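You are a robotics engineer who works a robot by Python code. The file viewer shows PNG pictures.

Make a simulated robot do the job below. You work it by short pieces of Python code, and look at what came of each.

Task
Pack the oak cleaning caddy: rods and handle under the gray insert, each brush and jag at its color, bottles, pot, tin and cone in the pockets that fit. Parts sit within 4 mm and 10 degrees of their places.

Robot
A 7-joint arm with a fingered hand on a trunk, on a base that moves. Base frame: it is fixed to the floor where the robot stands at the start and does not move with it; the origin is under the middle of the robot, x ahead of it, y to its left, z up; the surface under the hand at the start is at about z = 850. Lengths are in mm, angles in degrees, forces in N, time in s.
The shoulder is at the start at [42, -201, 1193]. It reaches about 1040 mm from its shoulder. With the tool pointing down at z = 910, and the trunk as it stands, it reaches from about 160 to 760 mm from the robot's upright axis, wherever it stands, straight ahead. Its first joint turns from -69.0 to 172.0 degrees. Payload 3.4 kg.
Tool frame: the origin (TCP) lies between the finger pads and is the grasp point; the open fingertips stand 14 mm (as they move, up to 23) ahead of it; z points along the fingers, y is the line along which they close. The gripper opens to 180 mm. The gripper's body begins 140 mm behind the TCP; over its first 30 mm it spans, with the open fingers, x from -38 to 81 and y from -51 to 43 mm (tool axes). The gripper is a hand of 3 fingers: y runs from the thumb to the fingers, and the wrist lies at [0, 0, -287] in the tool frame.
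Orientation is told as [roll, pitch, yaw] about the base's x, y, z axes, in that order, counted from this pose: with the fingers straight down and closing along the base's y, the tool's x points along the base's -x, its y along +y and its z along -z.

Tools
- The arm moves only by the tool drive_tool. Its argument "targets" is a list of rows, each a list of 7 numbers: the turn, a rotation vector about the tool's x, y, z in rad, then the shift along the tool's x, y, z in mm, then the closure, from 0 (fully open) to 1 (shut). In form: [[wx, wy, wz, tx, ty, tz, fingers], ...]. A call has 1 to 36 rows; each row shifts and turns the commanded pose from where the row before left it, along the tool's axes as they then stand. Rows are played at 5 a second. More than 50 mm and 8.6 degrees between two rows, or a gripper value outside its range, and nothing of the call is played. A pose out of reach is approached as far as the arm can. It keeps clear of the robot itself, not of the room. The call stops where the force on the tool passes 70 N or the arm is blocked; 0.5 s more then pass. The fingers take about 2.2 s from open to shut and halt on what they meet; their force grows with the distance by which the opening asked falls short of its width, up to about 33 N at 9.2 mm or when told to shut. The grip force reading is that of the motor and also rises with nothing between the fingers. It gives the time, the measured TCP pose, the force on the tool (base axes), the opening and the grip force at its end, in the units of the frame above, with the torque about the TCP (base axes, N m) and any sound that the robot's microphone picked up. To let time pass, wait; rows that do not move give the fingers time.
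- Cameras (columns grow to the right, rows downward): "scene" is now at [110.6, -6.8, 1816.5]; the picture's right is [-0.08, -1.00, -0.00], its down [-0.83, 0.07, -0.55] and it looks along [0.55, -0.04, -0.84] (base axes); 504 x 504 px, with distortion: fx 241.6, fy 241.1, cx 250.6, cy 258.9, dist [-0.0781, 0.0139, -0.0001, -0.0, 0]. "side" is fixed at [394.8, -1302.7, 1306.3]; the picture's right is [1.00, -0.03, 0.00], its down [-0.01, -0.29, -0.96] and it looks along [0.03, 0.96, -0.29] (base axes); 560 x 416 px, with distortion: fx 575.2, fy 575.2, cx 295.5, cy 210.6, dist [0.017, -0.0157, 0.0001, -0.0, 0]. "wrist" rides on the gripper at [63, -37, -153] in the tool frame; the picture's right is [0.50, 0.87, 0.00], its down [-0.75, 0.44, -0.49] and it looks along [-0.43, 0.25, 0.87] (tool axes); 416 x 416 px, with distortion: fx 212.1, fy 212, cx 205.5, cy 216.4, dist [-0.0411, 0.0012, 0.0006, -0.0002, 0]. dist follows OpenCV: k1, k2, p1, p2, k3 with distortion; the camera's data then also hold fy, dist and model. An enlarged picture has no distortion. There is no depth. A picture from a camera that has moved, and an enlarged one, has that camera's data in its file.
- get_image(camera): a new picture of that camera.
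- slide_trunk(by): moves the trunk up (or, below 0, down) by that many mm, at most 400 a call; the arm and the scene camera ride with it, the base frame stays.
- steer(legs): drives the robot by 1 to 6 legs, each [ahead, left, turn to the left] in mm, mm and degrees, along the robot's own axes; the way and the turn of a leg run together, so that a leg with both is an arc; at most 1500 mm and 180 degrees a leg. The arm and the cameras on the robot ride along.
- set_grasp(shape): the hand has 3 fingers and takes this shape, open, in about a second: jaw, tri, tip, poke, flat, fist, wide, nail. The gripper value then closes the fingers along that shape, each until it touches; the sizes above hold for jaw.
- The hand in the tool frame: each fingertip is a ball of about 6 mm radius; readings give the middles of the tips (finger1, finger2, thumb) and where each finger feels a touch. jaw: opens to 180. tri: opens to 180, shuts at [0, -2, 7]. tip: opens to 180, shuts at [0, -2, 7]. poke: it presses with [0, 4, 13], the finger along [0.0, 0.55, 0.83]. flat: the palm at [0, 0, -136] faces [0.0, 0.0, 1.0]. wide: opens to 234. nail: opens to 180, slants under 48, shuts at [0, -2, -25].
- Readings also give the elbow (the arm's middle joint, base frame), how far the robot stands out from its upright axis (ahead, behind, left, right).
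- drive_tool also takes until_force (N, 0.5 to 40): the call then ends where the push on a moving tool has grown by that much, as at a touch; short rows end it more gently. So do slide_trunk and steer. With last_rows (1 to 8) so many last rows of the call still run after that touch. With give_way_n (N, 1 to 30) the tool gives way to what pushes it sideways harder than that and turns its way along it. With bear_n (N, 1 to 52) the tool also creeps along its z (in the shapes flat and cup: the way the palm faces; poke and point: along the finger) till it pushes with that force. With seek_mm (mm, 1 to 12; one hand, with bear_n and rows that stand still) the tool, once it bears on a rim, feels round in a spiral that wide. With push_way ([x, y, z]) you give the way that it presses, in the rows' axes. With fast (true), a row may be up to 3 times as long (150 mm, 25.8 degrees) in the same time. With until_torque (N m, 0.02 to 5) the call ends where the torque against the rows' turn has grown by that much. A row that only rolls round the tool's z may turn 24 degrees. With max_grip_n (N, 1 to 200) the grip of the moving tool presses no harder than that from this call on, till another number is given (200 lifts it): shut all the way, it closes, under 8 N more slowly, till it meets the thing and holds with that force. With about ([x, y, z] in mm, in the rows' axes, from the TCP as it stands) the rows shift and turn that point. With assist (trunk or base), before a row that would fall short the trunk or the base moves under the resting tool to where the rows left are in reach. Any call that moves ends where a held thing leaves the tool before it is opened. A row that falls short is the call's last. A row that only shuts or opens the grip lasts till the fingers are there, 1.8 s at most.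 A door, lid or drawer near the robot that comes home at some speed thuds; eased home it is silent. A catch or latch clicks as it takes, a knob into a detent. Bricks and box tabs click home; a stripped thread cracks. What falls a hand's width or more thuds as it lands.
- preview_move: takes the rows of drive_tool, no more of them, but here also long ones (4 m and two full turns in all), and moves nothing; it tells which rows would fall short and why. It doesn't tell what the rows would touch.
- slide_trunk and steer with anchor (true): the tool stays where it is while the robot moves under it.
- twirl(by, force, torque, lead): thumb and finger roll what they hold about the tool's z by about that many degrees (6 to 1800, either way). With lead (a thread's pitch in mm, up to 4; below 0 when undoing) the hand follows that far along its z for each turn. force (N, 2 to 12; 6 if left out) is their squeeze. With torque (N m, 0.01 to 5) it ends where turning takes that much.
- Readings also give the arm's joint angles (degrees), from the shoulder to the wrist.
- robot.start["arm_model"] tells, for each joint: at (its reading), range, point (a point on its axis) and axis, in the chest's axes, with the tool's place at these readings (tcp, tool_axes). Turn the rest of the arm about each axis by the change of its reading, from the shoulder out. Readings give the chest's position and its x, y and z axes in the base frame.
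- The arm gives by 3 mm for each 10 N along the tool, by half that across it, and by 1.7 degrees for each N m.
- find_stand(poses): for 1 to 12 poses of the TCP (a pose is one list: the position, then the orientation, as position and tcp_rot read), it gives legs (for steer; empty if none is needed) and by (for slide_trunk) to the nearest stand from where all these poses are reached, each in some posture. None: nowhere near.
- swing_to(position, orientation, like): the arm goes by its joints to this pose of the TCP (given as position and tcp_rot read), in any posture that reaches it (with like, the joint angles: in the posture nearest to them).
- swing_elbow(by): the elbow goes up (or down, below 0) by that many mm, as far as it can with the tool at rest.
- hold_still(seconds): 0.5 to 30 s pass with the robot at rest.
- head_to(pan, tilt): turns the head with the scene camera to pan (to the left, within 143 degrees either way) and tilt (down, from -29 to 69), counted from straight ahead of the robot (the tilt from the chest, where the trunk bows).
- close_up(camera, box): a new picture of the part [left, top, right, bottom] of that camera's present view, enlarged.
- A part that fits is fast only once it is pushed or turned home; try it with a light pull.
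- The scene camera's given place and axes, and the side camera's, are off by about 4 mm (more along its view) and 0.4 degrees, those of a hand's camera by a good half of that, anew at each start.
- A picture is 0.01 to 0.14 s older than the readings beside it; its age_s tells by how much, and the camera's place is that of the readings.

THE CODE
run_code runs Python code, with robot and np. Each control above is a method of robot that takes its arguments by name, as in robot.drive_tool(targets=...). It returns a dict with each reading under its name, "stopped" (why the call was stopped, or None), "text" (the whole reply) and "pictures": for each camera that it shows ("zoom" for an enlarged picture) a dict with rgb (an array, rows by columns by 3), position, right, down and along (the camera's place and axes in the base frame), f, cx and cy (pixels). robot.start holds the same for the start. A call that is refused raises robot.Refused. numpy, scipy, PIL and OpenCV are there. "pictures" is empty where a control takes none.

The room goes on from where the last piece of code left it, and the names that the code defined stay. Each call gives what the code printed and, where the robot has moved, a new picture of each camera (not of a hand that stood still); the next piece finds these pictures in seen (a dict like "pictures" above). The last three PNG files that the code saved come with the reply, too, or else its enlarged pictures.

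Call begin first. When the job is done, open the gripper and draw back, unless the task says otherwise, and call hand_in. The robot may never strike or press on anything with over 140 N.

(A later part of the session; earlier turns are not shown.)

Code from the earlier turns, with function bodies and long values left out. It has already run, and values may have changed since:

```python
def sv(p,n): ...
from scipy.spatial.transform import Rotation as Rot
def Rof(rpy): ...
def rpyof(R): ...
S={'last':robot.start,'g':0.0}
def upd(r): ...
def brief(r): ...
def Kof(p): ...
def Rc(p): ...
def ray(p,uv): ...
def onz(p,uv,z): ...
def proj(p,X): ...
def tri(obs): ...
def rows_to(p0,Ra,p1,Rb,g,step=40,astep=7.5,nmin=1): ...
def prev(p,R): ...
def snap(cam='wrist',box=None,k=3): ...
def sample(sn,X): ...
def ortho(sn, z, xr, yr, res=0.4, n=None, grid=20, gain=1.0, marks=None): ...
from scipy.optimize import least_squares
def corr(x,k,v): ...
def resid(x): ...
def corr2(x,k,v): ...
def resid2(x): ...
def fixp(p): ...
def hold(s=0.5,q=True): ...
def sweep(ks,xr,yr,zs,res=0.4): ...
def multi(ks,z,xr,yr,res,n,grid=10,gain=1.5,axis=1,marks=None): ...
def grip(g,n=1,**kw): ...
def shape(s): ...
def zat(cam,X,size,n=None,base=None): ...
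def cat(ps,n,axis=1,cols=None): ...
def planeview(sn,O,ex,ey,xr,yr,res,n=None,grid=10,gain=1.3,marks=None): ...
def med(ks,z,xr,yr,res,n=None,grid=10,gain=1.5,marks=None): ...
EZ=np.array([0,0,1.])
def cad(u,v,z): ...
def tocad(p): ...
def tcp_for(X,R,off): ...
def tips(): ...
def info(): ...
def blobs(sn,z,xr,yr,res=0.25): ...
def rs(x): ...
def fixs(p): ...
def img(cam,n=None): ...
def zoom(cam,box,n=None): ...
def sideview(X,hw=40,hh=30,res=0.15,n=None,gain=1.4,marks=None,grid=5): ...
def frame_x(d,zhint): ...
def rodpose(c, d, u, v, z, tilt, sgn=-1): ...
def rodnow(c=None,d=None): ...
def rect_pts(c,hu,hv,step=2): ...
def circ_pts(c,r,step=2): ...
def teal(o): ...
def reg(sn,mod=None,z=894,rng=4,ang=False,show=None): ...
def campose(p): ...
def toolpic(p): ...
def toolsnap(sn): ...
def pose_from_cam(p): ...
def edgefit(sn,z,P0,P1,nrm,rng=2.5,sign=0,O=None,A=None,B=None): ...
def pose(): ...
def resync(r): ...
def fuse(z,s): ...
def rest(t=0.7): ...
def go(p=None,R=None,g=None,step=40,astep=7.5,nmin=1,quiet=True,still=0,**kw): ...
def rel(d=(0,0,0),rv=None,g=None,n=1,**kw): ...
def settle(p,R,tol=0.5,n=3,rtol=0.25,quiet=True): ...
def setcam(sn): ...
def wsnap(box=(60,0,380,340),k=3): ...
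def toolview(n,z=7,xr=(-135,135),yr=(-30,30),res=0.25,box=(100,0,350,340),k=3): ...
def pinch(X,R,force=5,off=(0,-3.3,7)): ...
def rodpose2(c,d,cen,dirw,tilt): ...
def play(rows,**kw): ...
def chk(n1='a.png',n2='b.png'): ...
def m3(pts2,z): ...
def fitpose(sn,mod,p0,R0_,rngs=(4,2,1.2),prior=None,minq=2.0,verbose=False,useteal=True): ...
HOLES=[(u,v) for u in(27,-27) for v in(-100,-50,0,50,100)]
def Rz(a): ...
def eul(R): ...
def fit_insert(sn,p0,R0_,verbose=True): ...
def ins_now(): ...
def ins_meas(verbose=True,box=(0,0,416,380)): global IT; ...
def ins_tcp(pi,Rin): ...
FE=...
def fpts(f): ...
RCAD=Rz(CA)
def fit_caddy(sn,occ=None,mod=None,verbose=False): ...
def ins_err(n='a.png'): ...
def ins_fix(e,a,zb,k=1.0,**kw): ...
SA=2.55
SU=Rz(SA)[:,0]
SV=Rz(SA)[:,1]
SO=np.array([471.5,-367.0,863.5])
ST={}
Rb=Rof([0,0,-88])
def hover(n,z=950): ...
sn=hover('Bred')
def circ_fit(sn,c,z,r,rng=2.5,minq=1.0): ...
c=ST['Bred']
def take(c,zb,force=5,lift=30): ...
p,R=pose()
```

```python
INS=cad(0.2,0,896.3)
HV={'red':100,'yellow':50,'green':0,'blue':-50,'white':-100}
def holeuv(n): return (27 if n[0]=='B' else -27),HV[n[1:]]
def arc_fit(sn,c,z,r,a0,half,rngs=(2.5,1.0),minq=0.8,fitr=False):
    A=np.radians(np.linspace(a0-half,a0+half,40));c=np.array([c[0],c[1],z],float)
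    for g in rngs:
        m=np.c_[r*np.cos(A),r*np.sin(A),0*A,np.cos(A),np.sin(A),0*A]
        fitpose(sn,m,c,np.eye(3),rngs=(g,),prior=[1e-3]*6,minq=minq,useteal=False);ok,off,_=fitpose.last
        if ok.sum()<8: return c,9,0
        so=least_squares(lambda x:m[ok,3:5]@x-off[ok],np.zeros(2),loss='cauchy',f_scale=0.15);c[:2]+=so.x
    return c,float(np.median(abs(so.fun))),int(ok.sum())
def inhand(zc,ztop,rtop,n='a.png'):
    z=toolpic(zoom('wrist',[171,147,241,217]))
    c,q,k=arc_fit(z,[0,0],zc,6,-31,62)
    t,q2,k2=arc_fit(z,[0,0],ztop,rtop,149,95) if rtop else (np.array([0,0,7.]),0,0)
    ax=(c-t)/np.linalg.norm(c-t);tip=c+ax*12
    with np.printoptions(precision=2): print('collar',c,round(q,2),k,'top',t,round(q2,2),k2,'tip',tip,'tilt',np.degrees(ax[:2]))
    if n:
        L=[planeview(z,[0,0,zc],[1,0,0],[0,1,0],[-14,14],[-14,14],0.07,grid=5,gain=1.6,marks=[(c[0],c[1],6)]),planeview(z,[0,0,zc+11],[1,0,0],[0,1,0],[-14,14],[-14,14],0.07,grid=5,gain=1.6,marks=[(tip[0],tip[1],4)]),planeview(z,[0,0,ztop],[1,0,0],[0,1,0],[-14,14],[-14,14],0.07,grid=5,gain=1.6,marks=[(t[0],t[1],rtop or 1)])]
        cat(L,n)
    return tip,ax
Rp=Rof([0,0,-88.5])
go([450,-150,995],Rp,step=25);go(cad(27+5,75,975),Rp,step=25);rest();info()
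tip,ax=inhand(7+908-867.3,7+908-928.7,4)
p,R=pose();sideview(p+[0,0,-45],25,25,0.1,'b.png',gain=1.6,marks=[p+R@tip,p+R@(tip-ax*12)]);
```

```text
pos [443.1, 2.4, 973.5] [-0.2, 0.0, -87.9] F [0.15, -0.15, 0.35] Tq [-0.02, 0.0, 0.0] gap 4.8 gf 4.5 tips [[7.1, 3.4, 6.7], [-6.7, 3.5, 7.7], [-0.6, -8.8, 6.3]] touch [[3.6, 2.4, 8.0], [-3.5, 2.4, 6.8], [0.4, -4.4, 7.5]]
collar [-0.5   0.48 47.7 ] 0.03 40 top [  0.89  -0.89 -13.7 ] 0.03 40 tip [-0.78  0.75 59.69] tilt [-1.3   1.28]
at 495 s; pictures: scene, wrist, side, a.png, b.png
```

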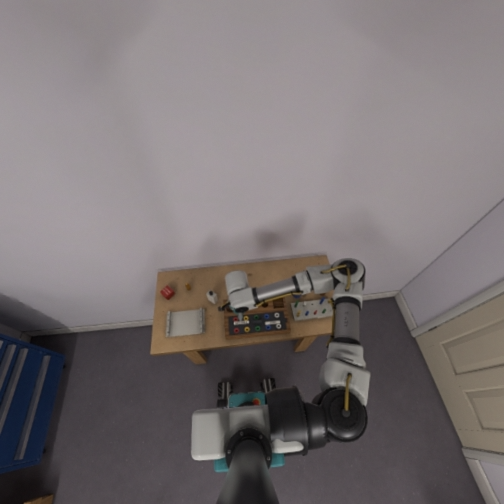

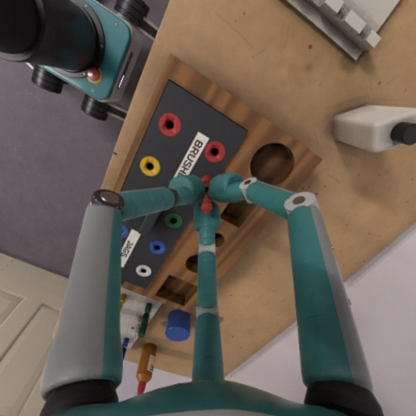

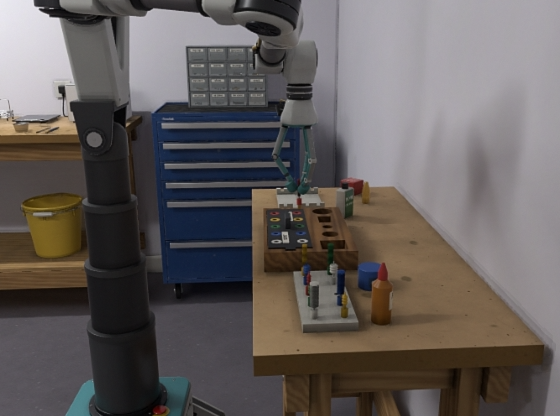

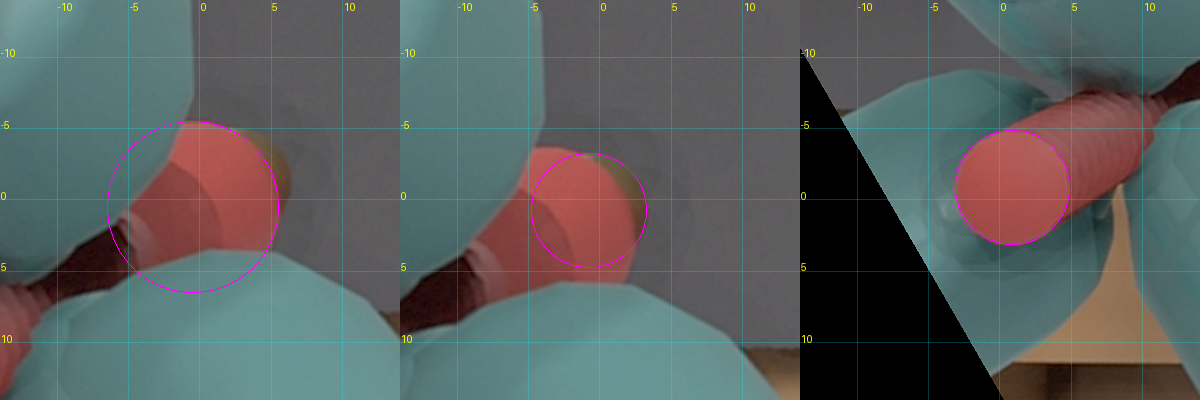

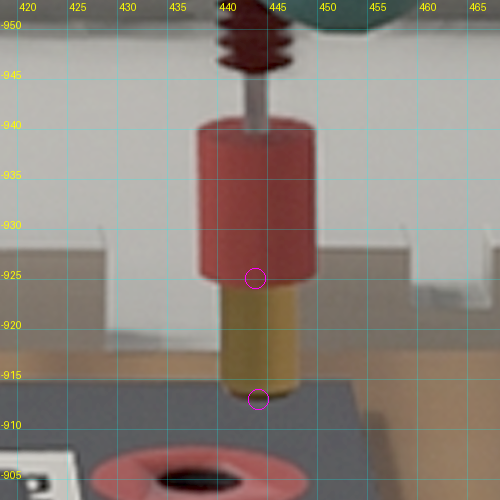

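```python
RINGS10=m3(sum([circ_pts(h,11,2.5) for h in HOLES],[]),0.3)
_c=np.concatenate([fpts(FE[k]) for k in ['pot','cone','oil','rect','tin']]).copy();_c[:,2]=-2.3;_c[:,0]-=0.2
AMOD=np.r_[RINGS10,_c]
def fit_board(sn,verbose=False):
    return fitpose(sn,AMOD,INS+[-0.5,-0.8,0],RCAD,rngs=(3,1.5,1.0),prior=[5,5,1,.15,.15,.3],minq=0.7,verbose=verbose)
def upright(R,ax):
    a=R@ax;v=np.cross(a,-EZ);return Rot.from_rotvec(v/np.linalg.norm(v)*np.arcsin(np.linalg.norm(v))).as_matrix()@R
def tip_err(n,tip,ax):
    sn=wsnap([70,40,340,290],2);pb,Rb_=fit_board(sn);u,v=holeuv(n);h=pb+Rb_@[u,v,0];p,R=pose()
    e=p+R@tip-h
    with np.printoptions(precision=2): print(' tip err',e,'tilt',np.degrees((R@ax)[:2]),'board',tocad(pb),'n',fitpose.last[0].sum(),round(float(np.median(abs(fitpose.last[2]))),3))
    return e,h
def align(n,tip,ax,tol=0.3,gap=2.5):
    u,v=holeuv(n);h=INS+RCAD@[u,v,0]+[-0.5,-0.8,0]
    R=upright(pose()[1],ax);go(h+EZ*14-R@tip,R,step=15);go(h+EZ*(gap+1.5)-R@tip,R,step=4,until_force=2.5);rest()
    for i in range(5):
        e,h=tip_err(n,tip,ax)
        if abs(e[0])<tol and abs(e[1])<tol: break
        rel([-e[0]*0.85,-e[1]*0.85,max(gap-e[2],-0.8) if e[2]>gap else 0]);rest()
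    return e,h
e,h=align('Bred',tip,ax)
p,R=pose();sideview(h+[0,0,10],25,20,0.08,'b.png',gain=1.6);
```

```text
tip err [ 0.54 -0.38  4.6 ] tilt [0.23 0.01] board [ -0.47  -0.63 897.06] n 416 0.104
 tip err [-0.22  0.83  3.66] tilt [ 0.29 -0.02] board [  0.28  -1.36 897.11] n 418 0.115
 tip err [-0.16 -0.16  2.61] tilt [0.24 0.05] board [ -0.23  -0.9  896.88] n 414 0.114
at 500 s; pictures: scene, wrist, side, b.png
```

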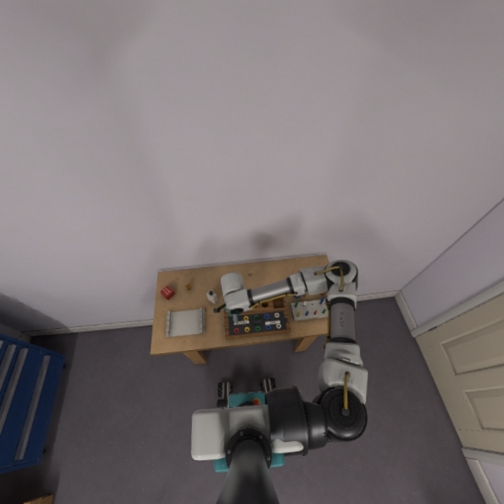

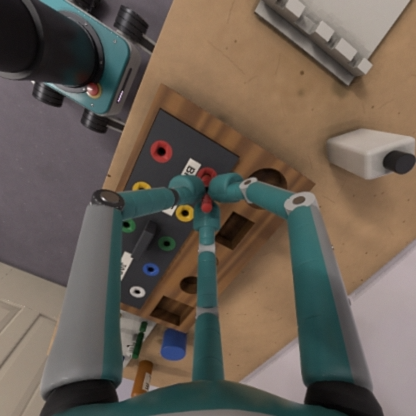

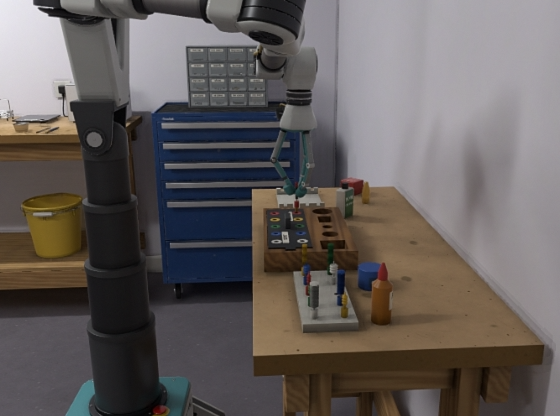

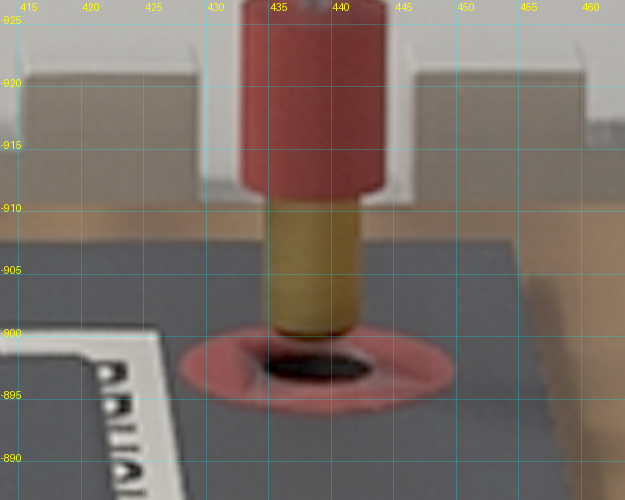

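```python
def push(n,tip,ax,e,f=2.5):
    r=rel(-EZ*(e[2]+14),n=12,until_force=f);rest();info()
    e,h=tip_err(n,tip,ax);return e,h
e,h=push('Bred',tip,ax,e)
sideview(h+[0,0,10],25,20,0.08,'b.png',gain=1.6);
```

```text
t 503.0 pos [438.7, 27.2, 944.8] rot [-1.1, 1.3, -88.1] F [-0.3, -0.7, 1.5] gap 4.1 gf 4.9 stop stopped in row 12: the force on the tool changed by as much as was asked; the commanded pose now lies on the row's line, as far along as the tool got
 pos [438.7, 27.1, 944.6] [-1.1, 1.3, -88.1] F [0.27, 0.3, 1.61] Tq [0.01, 0.01, -0.02] gap 4.8 gf 5.1 tips [[7.1, 3.4, 6.7], [-6.9, 3.5, 7.1], [-0.5, -7.7, 7.1]] touch [[3.3, 1.8, 6.3], [-2.9, 1.8, 7.0], [0.5, -4.1, 6.6]]
 tip err [ -0.58  -0.45 -11.67] tilt [0.24 0.  ] board [ -0.12  -0.33 896.88] n 428 0.112
at 504 s; pictures: scene, wrist, side, b.png
```

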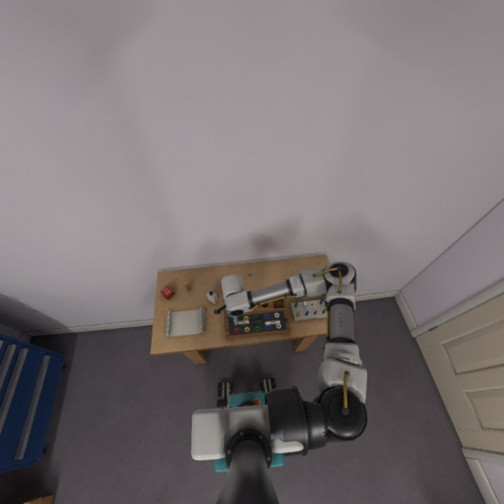

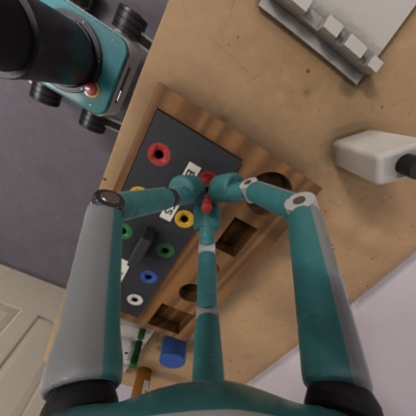

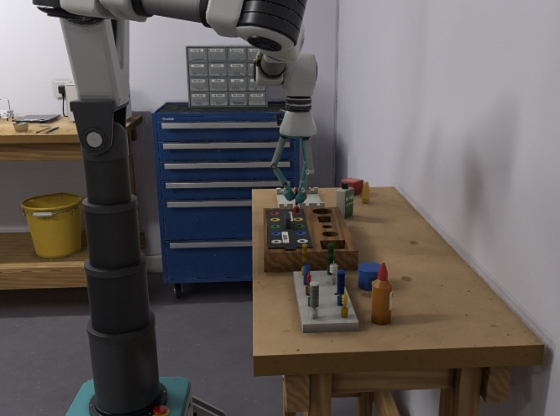

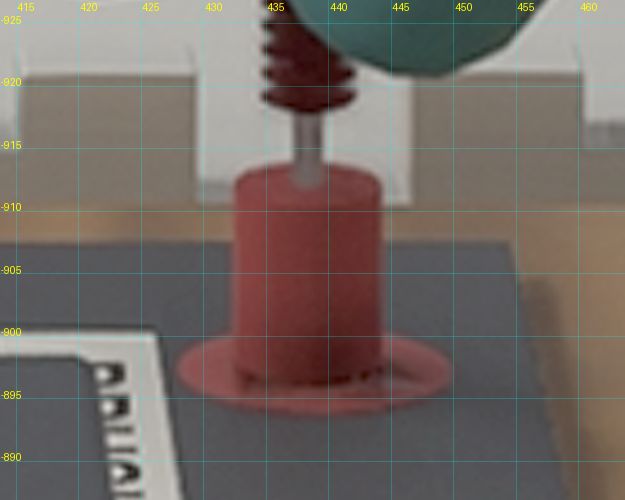

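```python
def release(g=0.86,up=42):
    grip(min(S['g'],g+0.045),2);grip(g,2);hold();t=S['last'].get('touch')
    if t: print('still touching',t)
    r=rel(EZ*up,n=7,until_force=3);assert not r['stopped']
release()
RB={'red':4,'yellow':4.9,'green':5.8,'blue':6.7,'white':7.5}
def do_brush(n,gopen):
    go([450,-200,1000],Rb,g=gopen,step=35)
    go(np.r_[ST[n][:2],1000],Rb,step=35)
    sn=hover(n)
    c,r,q,k=circ_fit(sn,ST[n]+[-0.5,0.4,0],928.7,RB[n[1:]]);print(n,'top',c,round(r,2),round(q,2),k,'vs grid',c[:2]-ST[n][:2])
    assert np.linalg.norm(c[:2]-ST[n][:2])<2.5 and q<0.3
    take(c,908,lift=82)
    u,v=holeuv(n)
    go([450,-230,997],Rp,step=25);go(cad(u+5,v-25,990),Rp,step=25);go(cad(u+5,v-25,975),Rp,step=10);rest()
    tip,ax=inhand(7+908-867.6,7+908-929,RB[n[1:]])
    assert np.linalg.norm(tip[:2])<4
    e,h=align(n,tip,ax)
    b1=sideview(h+[0,0,10],20,20,0.1,gain=1.6)
    e,h=push(n,tip,ax,e)
    b2=sideview(h+[0,0,10],20,20,0.1,gain=1.6);cat([b1,b2],'b.png')
    return tip,ax,e,h
tip,ax,e,h=do_brush('Byellow',0.86)
```

```text
Byellow top [ 442.5 -278.9  928.7] 4.74 0.03 40 vs grid [0.5 0.9]
 pos [442.7, -278.5, 914.3] [0.3, 0.0, -88.1] F [-0.22, -0.06, 0.2] Tq [0.0, 0.02, -0.01] gap 5.9 gf 3.7 tips [[7.2, 4.4, 6.6], [-8.8, 4.9, 7.0], [-0.3, -9.1, 7.4]] touch [[3.3, 2.3, 7.3], [-6.0, 1.7, 7.4], [-0.9, -5.3, 6.8]]
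 pos [443.7, -279.6, 997.2] [0.3, 0.0, -88.1] F [0.02, 0.09, 0.08] Tq [0.01, 0.07, 0.0] gap 7.2 gf 3.8 tips [[6.5, 3.9, 7.2], [-8.6, 5.1, 7.7], [-0.3, -9.1, 7.4]] touch [[3.1, 3.3, 7.1], [-5.3, 2.0, 7.1], [-1.2, -4.5, 6.7]]
collar [-1.48 -1.   47.4 ] 0.02 39 top [ -0.69   0.18 -14.  ] 0.05 24 tip [-1.63 -1.22 59.4 ] tilt [-0.73 -1.09]
 tip err [-0.17 -1.09  4.82] tilt [-0.08  0.03] board [ -0.66  -0.48 896.1 ] n 433 0.072
 tip err [0.09 0.03 3.76] tilt [-0.16  0.03] board [ -0.82  -1.5  896.61] n 430 0.071
t 536.2 pos [440.5, -22.5, 944.7] rot [1.0, 0.8, -88.5] F [0.1, 0.0, 0.6] gap 7.2 gf 4.7 stop stopped in row 12: the force on the tool changed by as much as was asked; the commanded pose now lies on the row's line, as far along as the tool got
 pos [440.6, -22.6, 944.7] [1.0, 0.8, -88.5] F [0.12, -0.14, 1.04] Tq [0.02, 0.02, 0.01] gap 7.2 gf 5.7 tips [[6.5, 3.9, 7.2], [-8.6, 5.1, 7.7], [-0.3, -9.1, 7.4]] touch [[1.2, 3.1, 6.5], [-5.5, 2.2, 6.9], [-0.6, -5.1, 7.6]]
 tip err [  0.54   0.29 -10.88] tilt [-0.12  0.02] board [ -0.31  -1.51 896.3 ] n 423 0.077
at 537 s; pictures: scene, wrist, side, a.png, b.png
```

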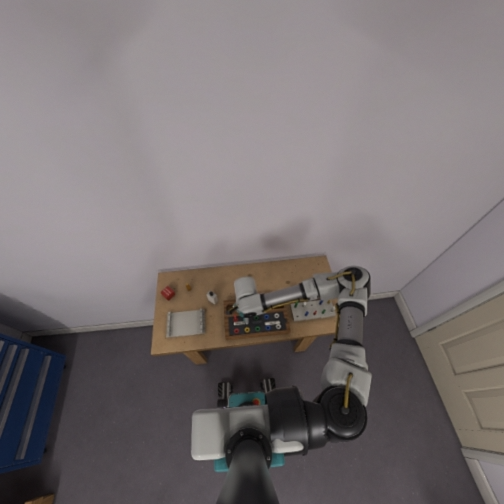

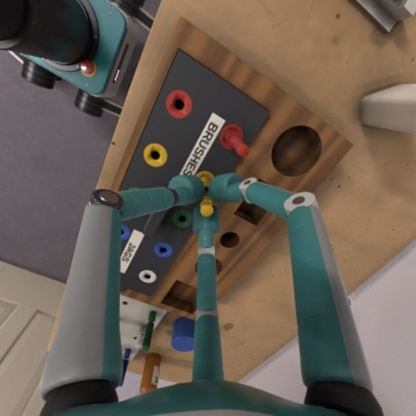

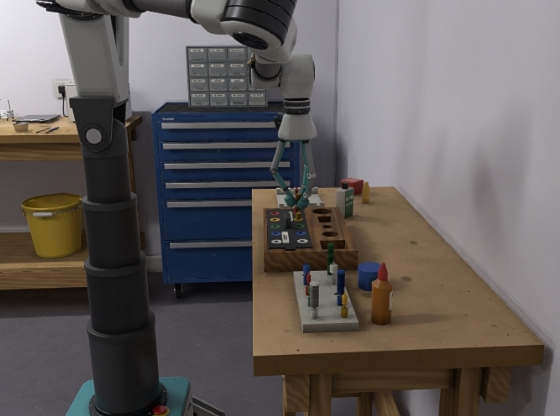

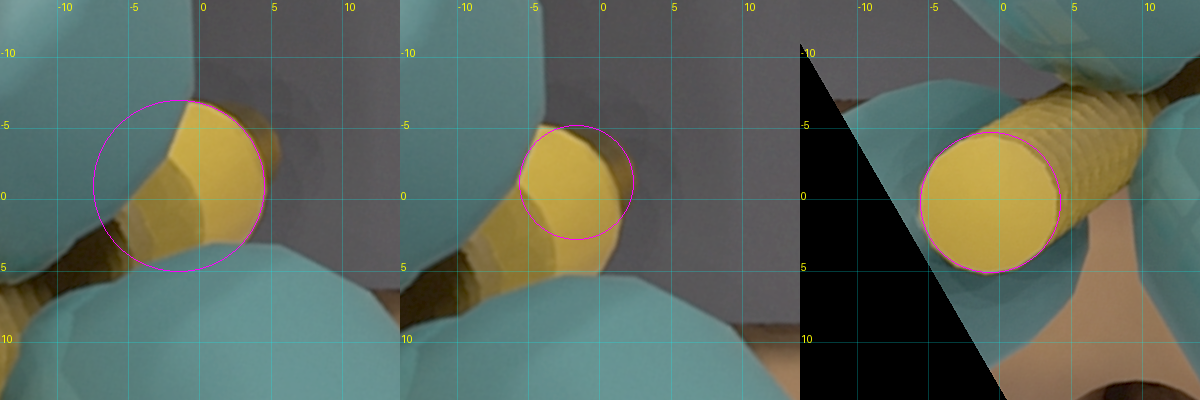

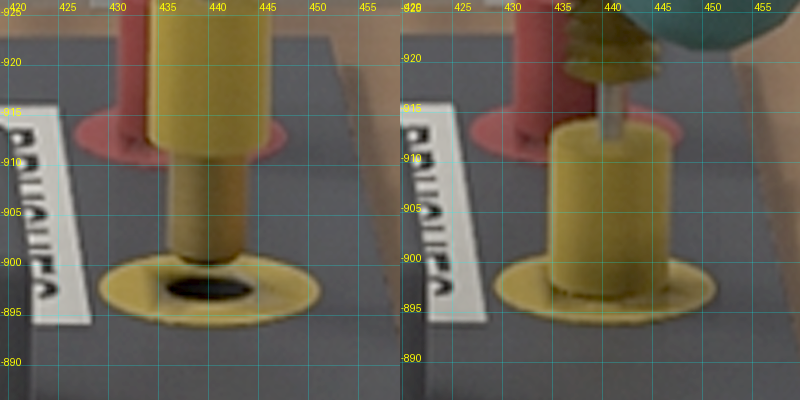

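```python
release()
tip,ax,e,h=do_brush('Bgreen',0.85)
```

```text
Bgreen top [ 492.3 -276.5  928.7] 5.64 0.04 47 vs grid [-0.8  1. ]
 pos [492.9, -276.2, 914.8] [0.0, 0.0, -88.0] F [0.2, -0.04, 0.11] Tq [0.0, -0.01, -0.04] gap 10.4 gf 5.5 tips [[7.5, 4.8, 7.2], [-7.6, 4.9, 7.2], [0.0, -10.9, 5.4]] touch [[4.8, 1.8, 6.4], [-4.9, 2.3, 6.7], [-0.8, -7.5, 5.5]]
 pos [492.9, -276.1, 995.4] [0.0, 0.0, -88.0] F [0.15, -0.09, -0.12] Tq [0.01, 0.0, 0.01] gap 10.8 gf 5.3 tips [[7.5, 4.8, 7.2], [-9.5, 4.1, 6.9], [-0.1, -11.2, 6.5]] touch [[5.3, 1.4, 6.9], [-4.4, 2.2, 7.2], [-0.7, -7.4, 6.1]]
collar [-1.81 -1.02 47.4 ] 0.03 40 top [  0.85  -1.09 -14.  ] 0.07 31 tip [-2.33 -1.01 59.39] tilt [-2.48  0.06]
 tip err [-0.52  0.85  4.5 ] tilt [-0.07  0.11] board [ -0.7   -0.95 895.54] n 500 0.058
 tip err [-0.48 -0.13  3.33] tilt [-0.01  0.08] board [  0.17  -0.91 895.89] n 499 0.057
 tip err [ 0.86 -0.24  2.17] tilt [-0.15  0.07] board [ -0.87  -0.92 896.25] n 496 0.06
 tip err [-0.02 -0.14  2.07] tilt [-0.06  0.04] board [ -0.39  -1.11 896.35] n 498 0.056
t 569.1 pos [442.5, -73.6, 954.1] rot [-0.2, 2.6, -88.5] F [-0.1, 0.2, 0.6] gap 10.4 gf 5.5 stop stopped in row 5: the force on the tool changed by as much as was asked; the commanded pose now lies on the row's line, as far along as the tool got
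 pos [442.6, -73.6, 954.2] [-0.2, 2.6, -88.5] F [-0.02, 0.02, 1.13] Tq [0.04, 0.01, -0.01] gap 10.2 gf 5.2 tips [[7.6, 5.0, 6.6], [-8.8, 5.1, 6.9], [-0.1, -11.2, 6.5]] touch [[5.2, 2.4, 7.8], [-4.2, 1.7, 6.9], [-1.0, -7.0, 7.1]]
 tip err [ 0.33  0.12 -0.14] tilt [-0.05  0.16] board [  0.02  -1.   895.25] n 498 0.056
at 570 s; pictures: scene, wrist, side, a.png, b.png
```

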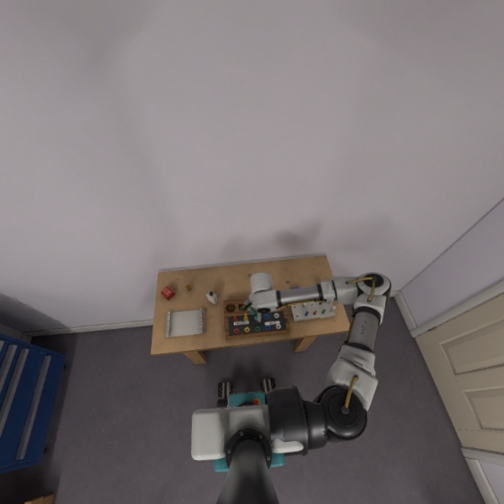

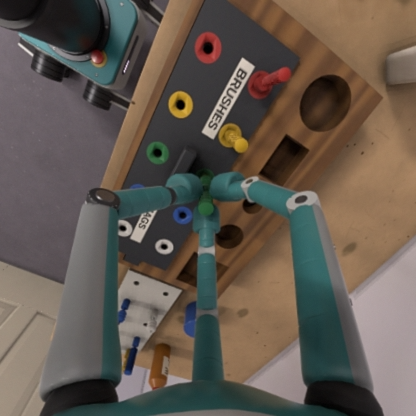

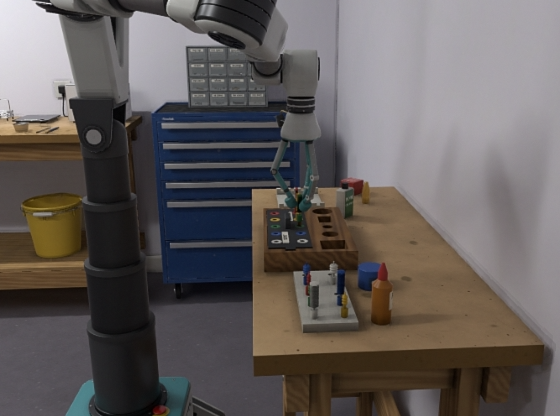

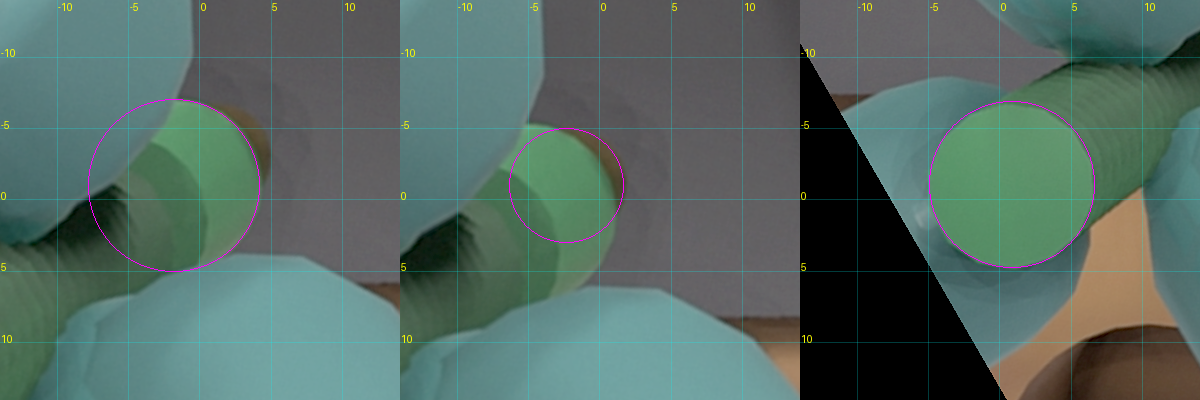

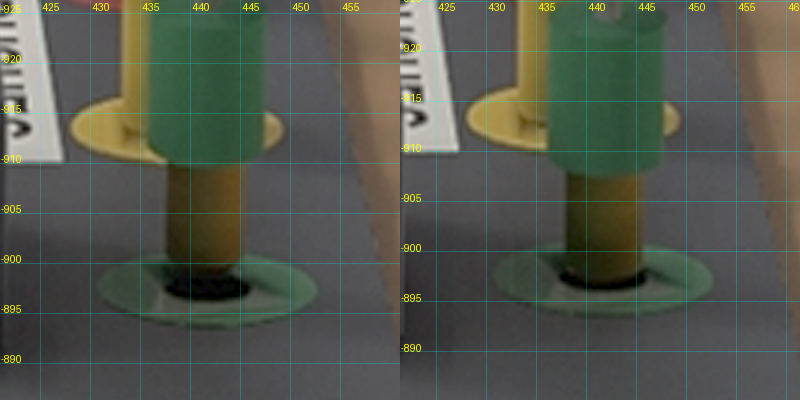

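```python
rel(EZ*3,n=2);rest()
tip,ax=inhand(7+908-867.6,7+908-929,RB['green'])
e,h=tip_err('Bgreen',tip,ax)
b1=sideview(h+[0,0,10],20,20,0.1,gain=1.6)
rel([-e[0],-e[1]-0.5,-1]);rest();e,h=tip_err('Bgreen',tip,ax)
e,h=push('Bgreen',tip,ax,e)
b2=sideview(h+[0,0,10],20,20,0.1,gain=1.6);cat([b1,b2],'b.png')
```

```text
collar [-0.88 -1.19 47.4 ] 0.05 40 top [  0.43  -0.87 -14.  ] 0.06 28 tip [-1.14 -1.25 59.4 ] tilt [-1.23 -0.3 ]
 tip err [0.27 1.22 1.88] tilt [-0.47  1.34] board [ -0.44  -1.33 896.58] n 496 0.056
 tip err [-0.75 -0.68  1.68] tilt [-0.44  1.35] board [  0.09  -1.02 895.57] n 507 0.057
t 575.4 pos [442.1, -75.5, 944.2] rot [-0.2, 2.6, -88.5] F [0.4, 1.2, 1.1] gap 10.1 gf 4.6 stop stopped in row 12: the force on the tool changed by as much as was asked; the commanded pose now lies on the row's line, as far along as the tool got
 pos [442.1, -75.4, 944.2] [-0.2, 2.6, -88.5] F [-0.16, 0.15, 0.78] Tq [-0.01, -0.02, -0.01] gap 10.1 gf 5.1 tips [[7.8, 4.1, 7.0], [-8.9, 5.0, 6.5], [-0.1, -11.2, 6.5]] touch [[5.3, 2.4, 7.0], [-5.1, 2.3, 6.9], [-0.8, -6.5, 7.0]]
 tip err [ -0.1   -0.59 -10.83] tilt [-0.48  1.32] board [ -0.4   -1.37 896.16] n 506 0.058
at 576 s; pictures: scene, wrist, side, a.png, b.png
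```

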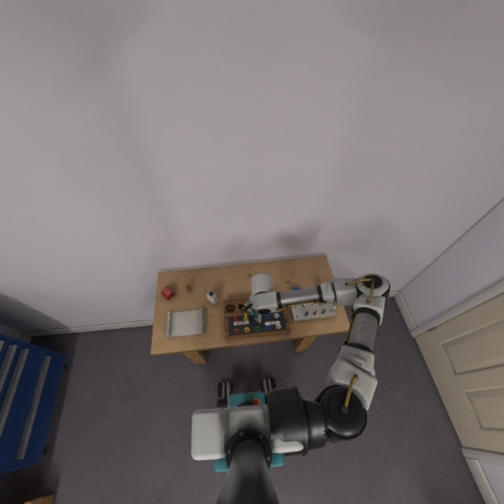

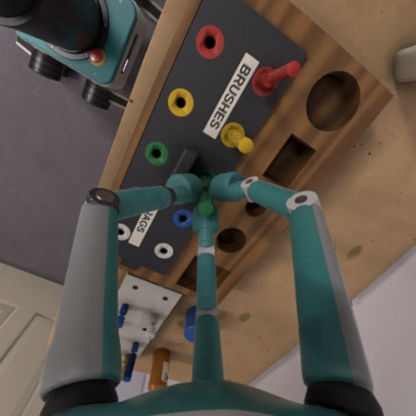

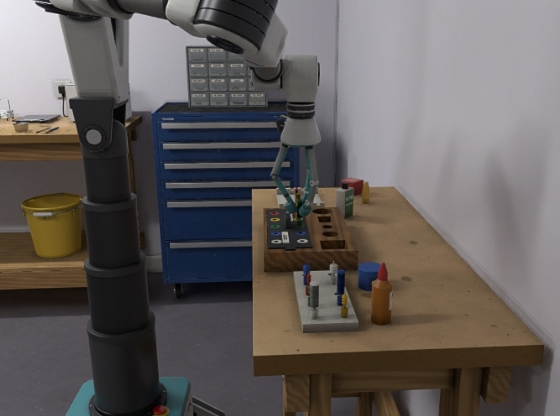

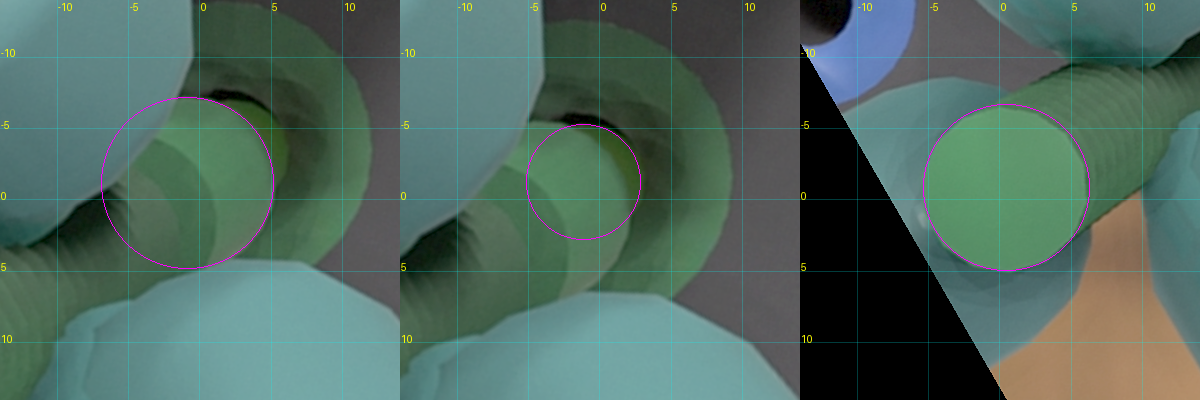

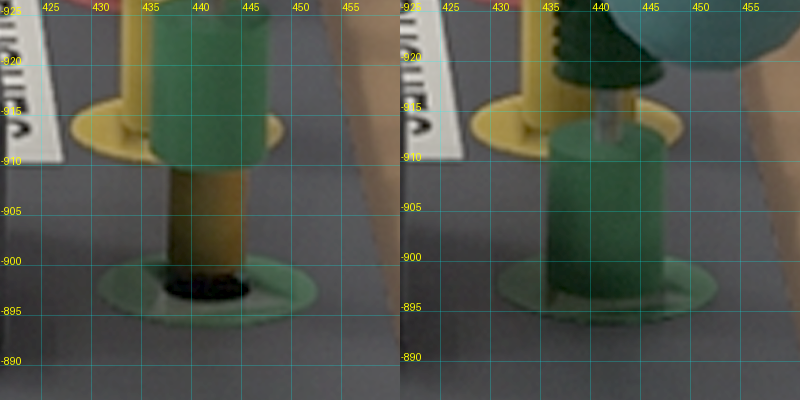

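```python
def insert_piece(n,zc,zt,rt):
    tip,ax=inhand(zc,zt,rt)
    assert np.linalg.norm(tip[:2])<5
    u,v=holeuv(n);h=INS+RCAD@[u,v,0]+[-0.5,-0.9,0]
    R=upright(pose()[1],ax);go(h+EZ*12-R@tip,R,step=15);go(h+EZ*3.5-R@tip,R,step=4,until_force=2.5);rest()
    for att,off in enumerate([(0,-0.15),(0,-0.6),(0.5,0.3),(-0.5,0.3)]):
        t2,a2=inhand(zc,zt,rt,'c.png')
        if np.linalg.norm(t2-tip)<2.5: tip,ax=t2,a2
        for i in range(5):
            e,h=tip_err(n,tip,ax);d=e[:2]-off
            if np.abs(d).max()<0.33: break
            rel([-d[0]*0.7,-d[1]*0.7,max(2.2-e[2],-0.8) if e[2]>2.2 else 0]);rest()
        b1=sideview(h+[0,0,10],20,20,0.1,gain=1.6)
        e,h=push(n,tip,ax,e)
        b2=sideview(h+[0,0,10],20,20,0.1,gain=1.6);cat([b1,b2],'b.png')
        if e[2]<-9.5: return True
        print('  on the rim, retry');rel(EZ*(2.5-e[2]),n=2);rest()
    return False
def do_brush(n,gopen):
    go([450,-200,1000],Rb,g=gopen,step=35)
    go(np.r_[ST[n][:2],1000],Rb,step=35)
    sn=hover(n)
    c,r,q,k=circ_fit(sn,ST[n]+[-0.3,0.8,0],928.7,RB[n[1:]]-0.15);print(n,'top',c,round(r,2),round(q,2),k,'vs grid',c[:2]-ST[n][:2])
    assert np.linalg.norm(c[:2]-ST[n][:2])<2.5 and q<0.3
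    take(c,908,lift=82)
    u,v=holeuv(n)
    go([450,-230,997],Rp,step=25);go(cad(u+5,v-22,990),Rp,step=25);go(cad(u+5,v-22,975),Rp,step=10);rest()
    return insert_piece(n,7+908-867.6,7+908-929,RB[n[1:]]-0.15)
release(0.85)
print(do_brush('Bblue',0.84))
```

```text
Bblue top [ 499.  -410.   928.7] 6.53 0.04 56 vs grid [0.1 0. ]
 pos [499.0, -409.8, 915.7] [-0.5, 0.2, -88.0] F [0.23, -0.04, -0.08] Tq [-0.03, 0.02, 0.0] gap 9.0 gf 5.3 tips [[8.9, 5.9, 7.7], [-11.7, 6.1, 7.1], [0.2, -9.3, 6.9]] touch [[5.2, 4.7, 6.5], [-6.3, 4.1, 6.3], [-0.6, -5.2, 6.3]]
 pos [498.7, -408.9, 996.7] [-0.5, 0.2, -88.0] F [0.2, 0.08, 0.05] Tq [0.02, -0.01, 0.0] gap 10.4 gf 5.2 tips [[8.9, 5.9, 7.7], [-11.6, 7.4, 6.9], [-0.3, -9.1, 6.2]] touch [[5.3, 5.1, 6.4], [-6.8, 5.1, 6.9], [-0.6, -4.1, 7.3]]
collar [-0.54  0.34 47.4 ] 0.01 40 top [  0.   0. -14.] 9 0 tip [-0.65  0.4  59.4 ] tilt [-0.51  0.31]
collar [-0.27  0.57 47.4 ] 0.08 35 top [ -0.04   2.87 -14.  ] 0.11 20 tip [-0.31  0.12 59.39] tilt [-0.21 -2.14]
 tip err [-0.33 -0.2   3.87] tilt [-2.2  -0.11] board [ -0.68  -0.71 896.1 ] n 480 0.063
t 606.8 pos [442.7, -123.5, 945.2] rot [-0.1, 0.2, -88.5] F [0.1, 0.0, 1.0] gap 9.3 gf 5.1 stop stopped in row 12: the force on the tool changed by as much as was asked; the commanded pose now lies on the row's line, as far along as the tool got
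 pos [441.9, -123.3, 945.9] [-0.1, 0.2, -88.5] F [0.22, 0.19, 0.51] Tq [0.03, -0.02, -0.01] gap 9.3 gf 5.1 tips [[9.9, 6.3, 6.3], [-10.0, 5.9, 6.5], [0.6, -8.6, 7.0]] touch [[4.9, 4.9, 6.9], [-6.0, 4.5, 7.4], [-1.5, -6.0, 7.2]]
 tip err [ -0.55  -0.33 -10.2 ] tilt [-2.18 -0.14] board [ -0.14  -1.   896.25] n 480 0.06
True
at 608 s; pictures: scene, wrist, side, a.png, c.png, b.png
```

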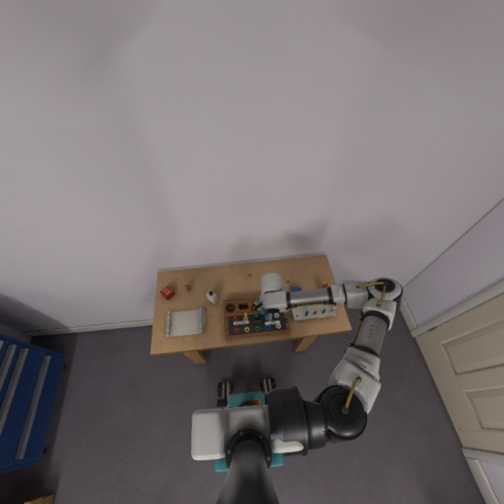

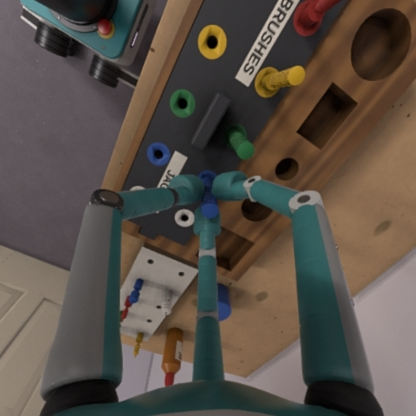

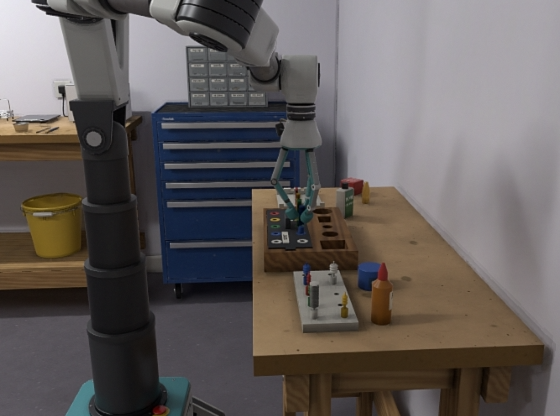

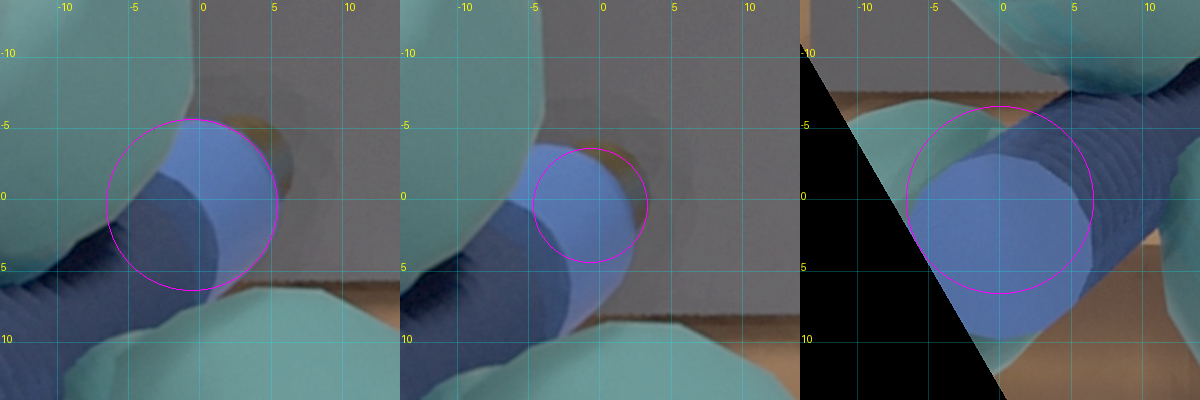

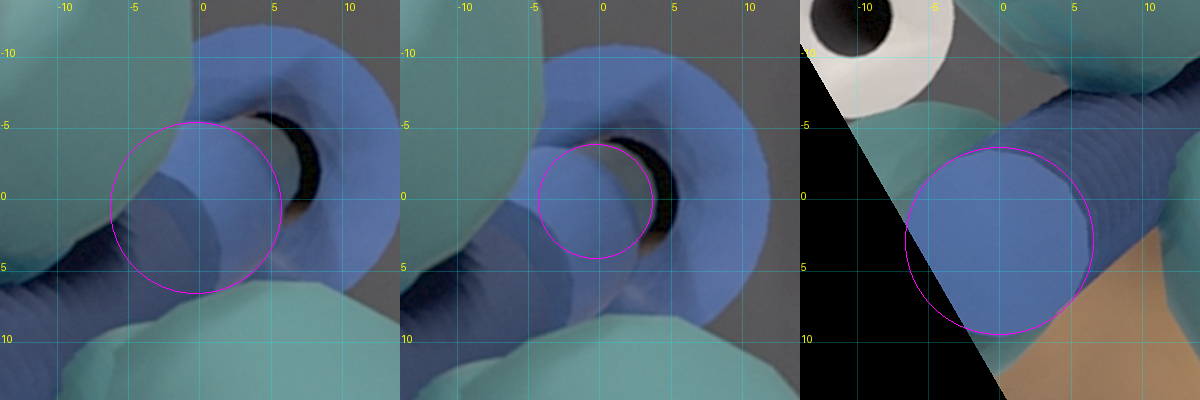

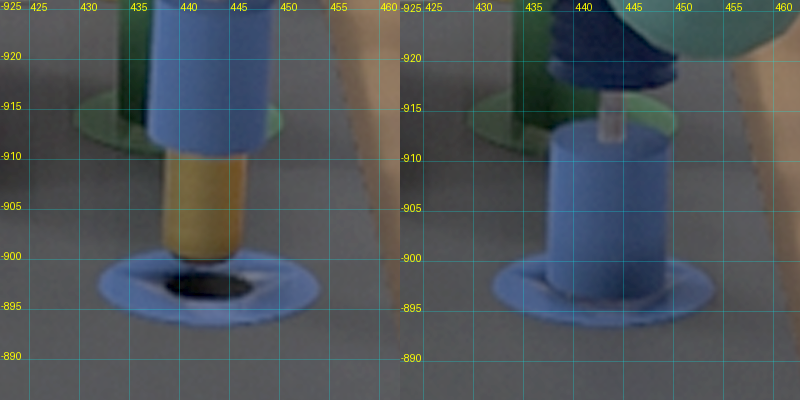

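```python
def inhand(zc,ztop,rtop,n='a.png'):
    z=toolpic(zoom('wrist',[168,150,246,228]))
    c,q,k=arc_fit(z,[0,0],zc,6,-31,62,rngs=(3,1.5,1.0))
    tp=np.array([t for t in S['last']['fingertips']]).mean(0)
    if rtop:
        g=c+(tp-c)*(ztop-zc)/(7-zc)
        t,q2,k2=arc_fit(z,g,ztop,rtop,149,95,rngs=(2.5,1.5,1.0))
        if k2<10: t=g
    else: t,q2,k2=np.array([tp[0],tp[1],7.]),0,0
    ax=(c-t)/np.linalg.norm(c-t);tip=c+ax*12
    with np.printoptions(precision=2): print('collar',c,round(q,2),k,'top',t,round(q2,2),k2,'tip',tip,'tilt',np.degrees(ax[:2]))
    if n:
        L=[planeview(z,[0,0,zc],[1,0,0],[0,1,0],[-14,14],[-14,14],0.1,grid=5,gain=1.6,marks=[(c[0],c[1],6)]),planeview(z,[0,0,zc+11],[1,0,0],[0,1,0],[-14,14],[-14,14],0.1,grid=5,gain=1.6,marks=[(tip[0],tip[1],4)]),planeview(z,[0,0,ztop],[1,0,0],[0,1,0],[-14,14],[-14,14],0.1,grid=5,gain=1.6,marks=[(t[0],t[1],rtop or 1)])]
        cat(L,n)
    return tip,ax
release(0.84)
print(do_brush('Bwhite',0.83))
```

```text
Bwhite top [ 450.2 -454.9  928.7] 7.4 0.04 66 vs grid [0.2 1.5]
 pos [449.0, -455.9, 914.3] [-0.3, 0.1, -88.0] F [0.36, 0.48, -0.44] Tq [0.02, 0.02, 0.02] gap 12.6 gf 5.0 tips [[9.1, 4.3, 6.6], [-12.2, 7.2, 6.7], [0.4, -10.5, 6.9]] touch [[5.3, 4.0, 6.5], [-7.8, 4.2, 7.2], [-0.7, -6.7, 6.6]]
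 pos [450.5, -453.3, 995.9] [-0.4, 0.1, -88.1] F [0.07, -0.46, -0.16] Tq [0.0, -0.02, -0.03] gap 13.1 gf 5.2 tips [[9.1, 4.3, 6.6], [-10.7, 6.8, 6.8], [0.4, -10.5, 6.9]] touch [[4.4, 3.7, 6.5], [-8.3, 4.0, 7.0], [-1.3, -7.4, 7.0]]
collar [-1.43 -0.29 47.4 ] 0.02 40 top [ -1.06   0.78 -14.  ] 0.04 40 tip [-1.5 -0.5 59.4] tilt [-0.35 -1.  ]
collar [ 1.36 -0.17 47.4 ] 0.14 29 top [ -1.06   0.76 -14.  ] 0.04 40 tip [ 1.83 -0.35 59.39] tilt [ 2.25 -0.87]
 tip err [ 0.35 -0.34  3.72] tilt [-0.13 -0.06] board [ -0.57  -1.11 895.67] n 417 0.062
 tip err [ 0.38 -0.38  3.72] tilt [-0.13 -0.06] board [ -0.67  -1.16 894.87] n 414 0.063
 tip err [-0.54 -0.31  2.49] tilt [-0.06 -0.03] board [ -0.13  -1.15 895.76] n 415 0.059
 tip err [-0.48 -0.35  2.55] tilt [-0.06 -0.03] board [  0.2   -1.02 895.42] n 416 0.063
 tip err [0.78 0.63 2.28] tilt [-0.08  0.06] board [ -0.48  -1.46 895.87] n 412 0.065
t 646.7 pos [443.7, -170.8, 944.8] rot [0.8, 0.5, -88.5] F [-0.9, 0.7, 2.2] gap 12.1 gf 5.3 stop stopped in row 11: the force on the tool changed by as much as was asked; the commanded pose now lies on the row's line, as far along as the tool got
 pos [443.5, -172.2, 945.2] [0.8, 0.5, -88.5] F [0.0, -0.29, 0.86] Tq [-0.01, 0.01, 0.01] gap 12.1 gf 5.3 tips [[9.1, 4.3, 6.6], [-11.2, 7.1, 7.4], [-0.3, -11.1, 7.3]] touch [[5.0, 4.1, 7.0], [-7.9, 3.3, 7.4], [-0.8, -7.8, 7.2]]
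 tip err [  0.39  -0.28 -10.02] tilt [-0.14 -0.04] board [ -0.45  -0.76 896.17] n 393 0.06
True
at 647 s; pictures: scene, wrist, side, a.png, c.png, b.png
```

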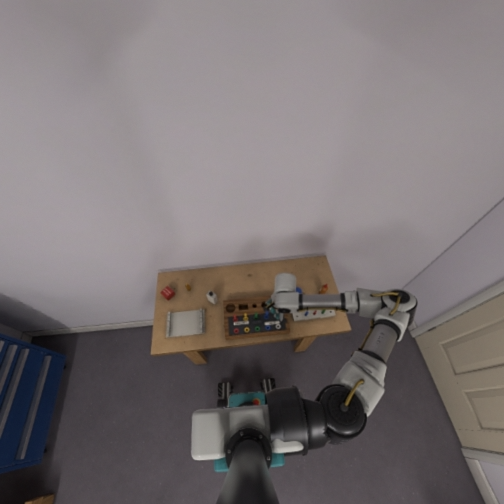

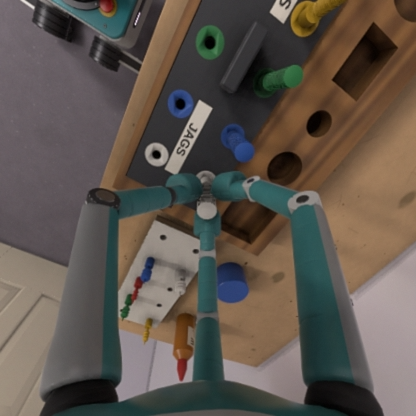

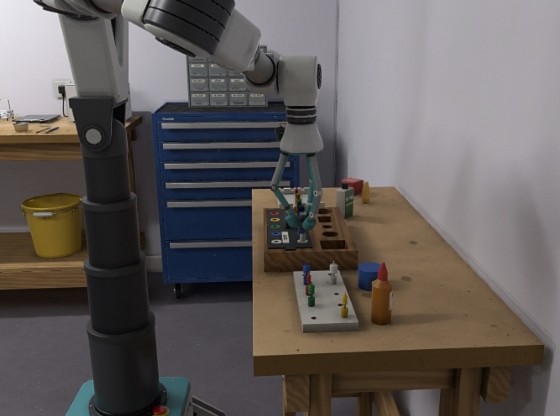

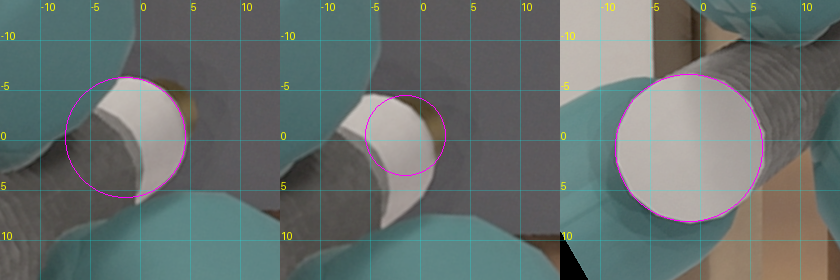

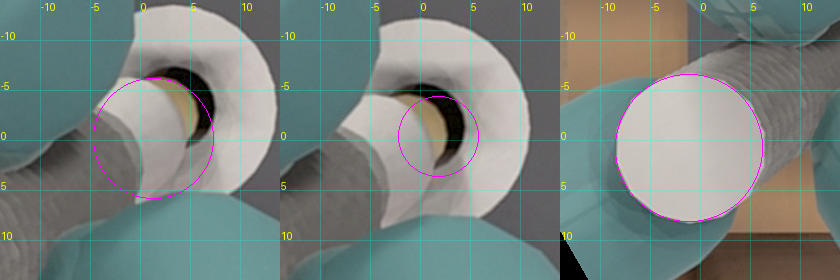

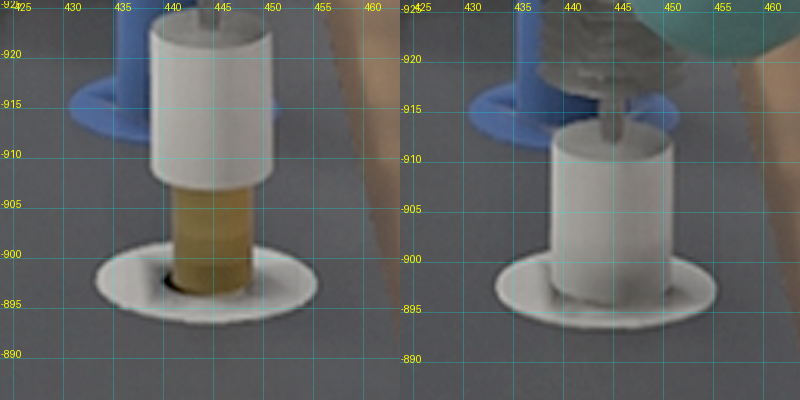

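```python
release(0.83)
def get_jag(n,gopen,zb=897):
    go([440,-200,1000],Rb,g=gopen,step=35)
    go(np.r_[ST[n][:2],1000],Rb,step=35)
    c=ST[n]+[-0.2,0.8,0]
    T=np.r_[c[:2],932];go(T,Rb,step=15);settle(T,Rb,n=1,tol=0.8)
    z=setcam(zoom('wrist',[168,140,246,218]))
    planeview(z,[0,0,902],[0,-1,0],[-1,0,0],[-c[1]-20,-c[1]+20],[-c[0]-20,-c[0]+20],0.1,'c.png',grid=5,gain=1.5,marks=[(-c[1],-c[0],RB[n[1:]])])
    return c
c=get_jag('Jred',0.87)
```

```text
at 659 s; pictures: scene, wrist, side, c.png
```

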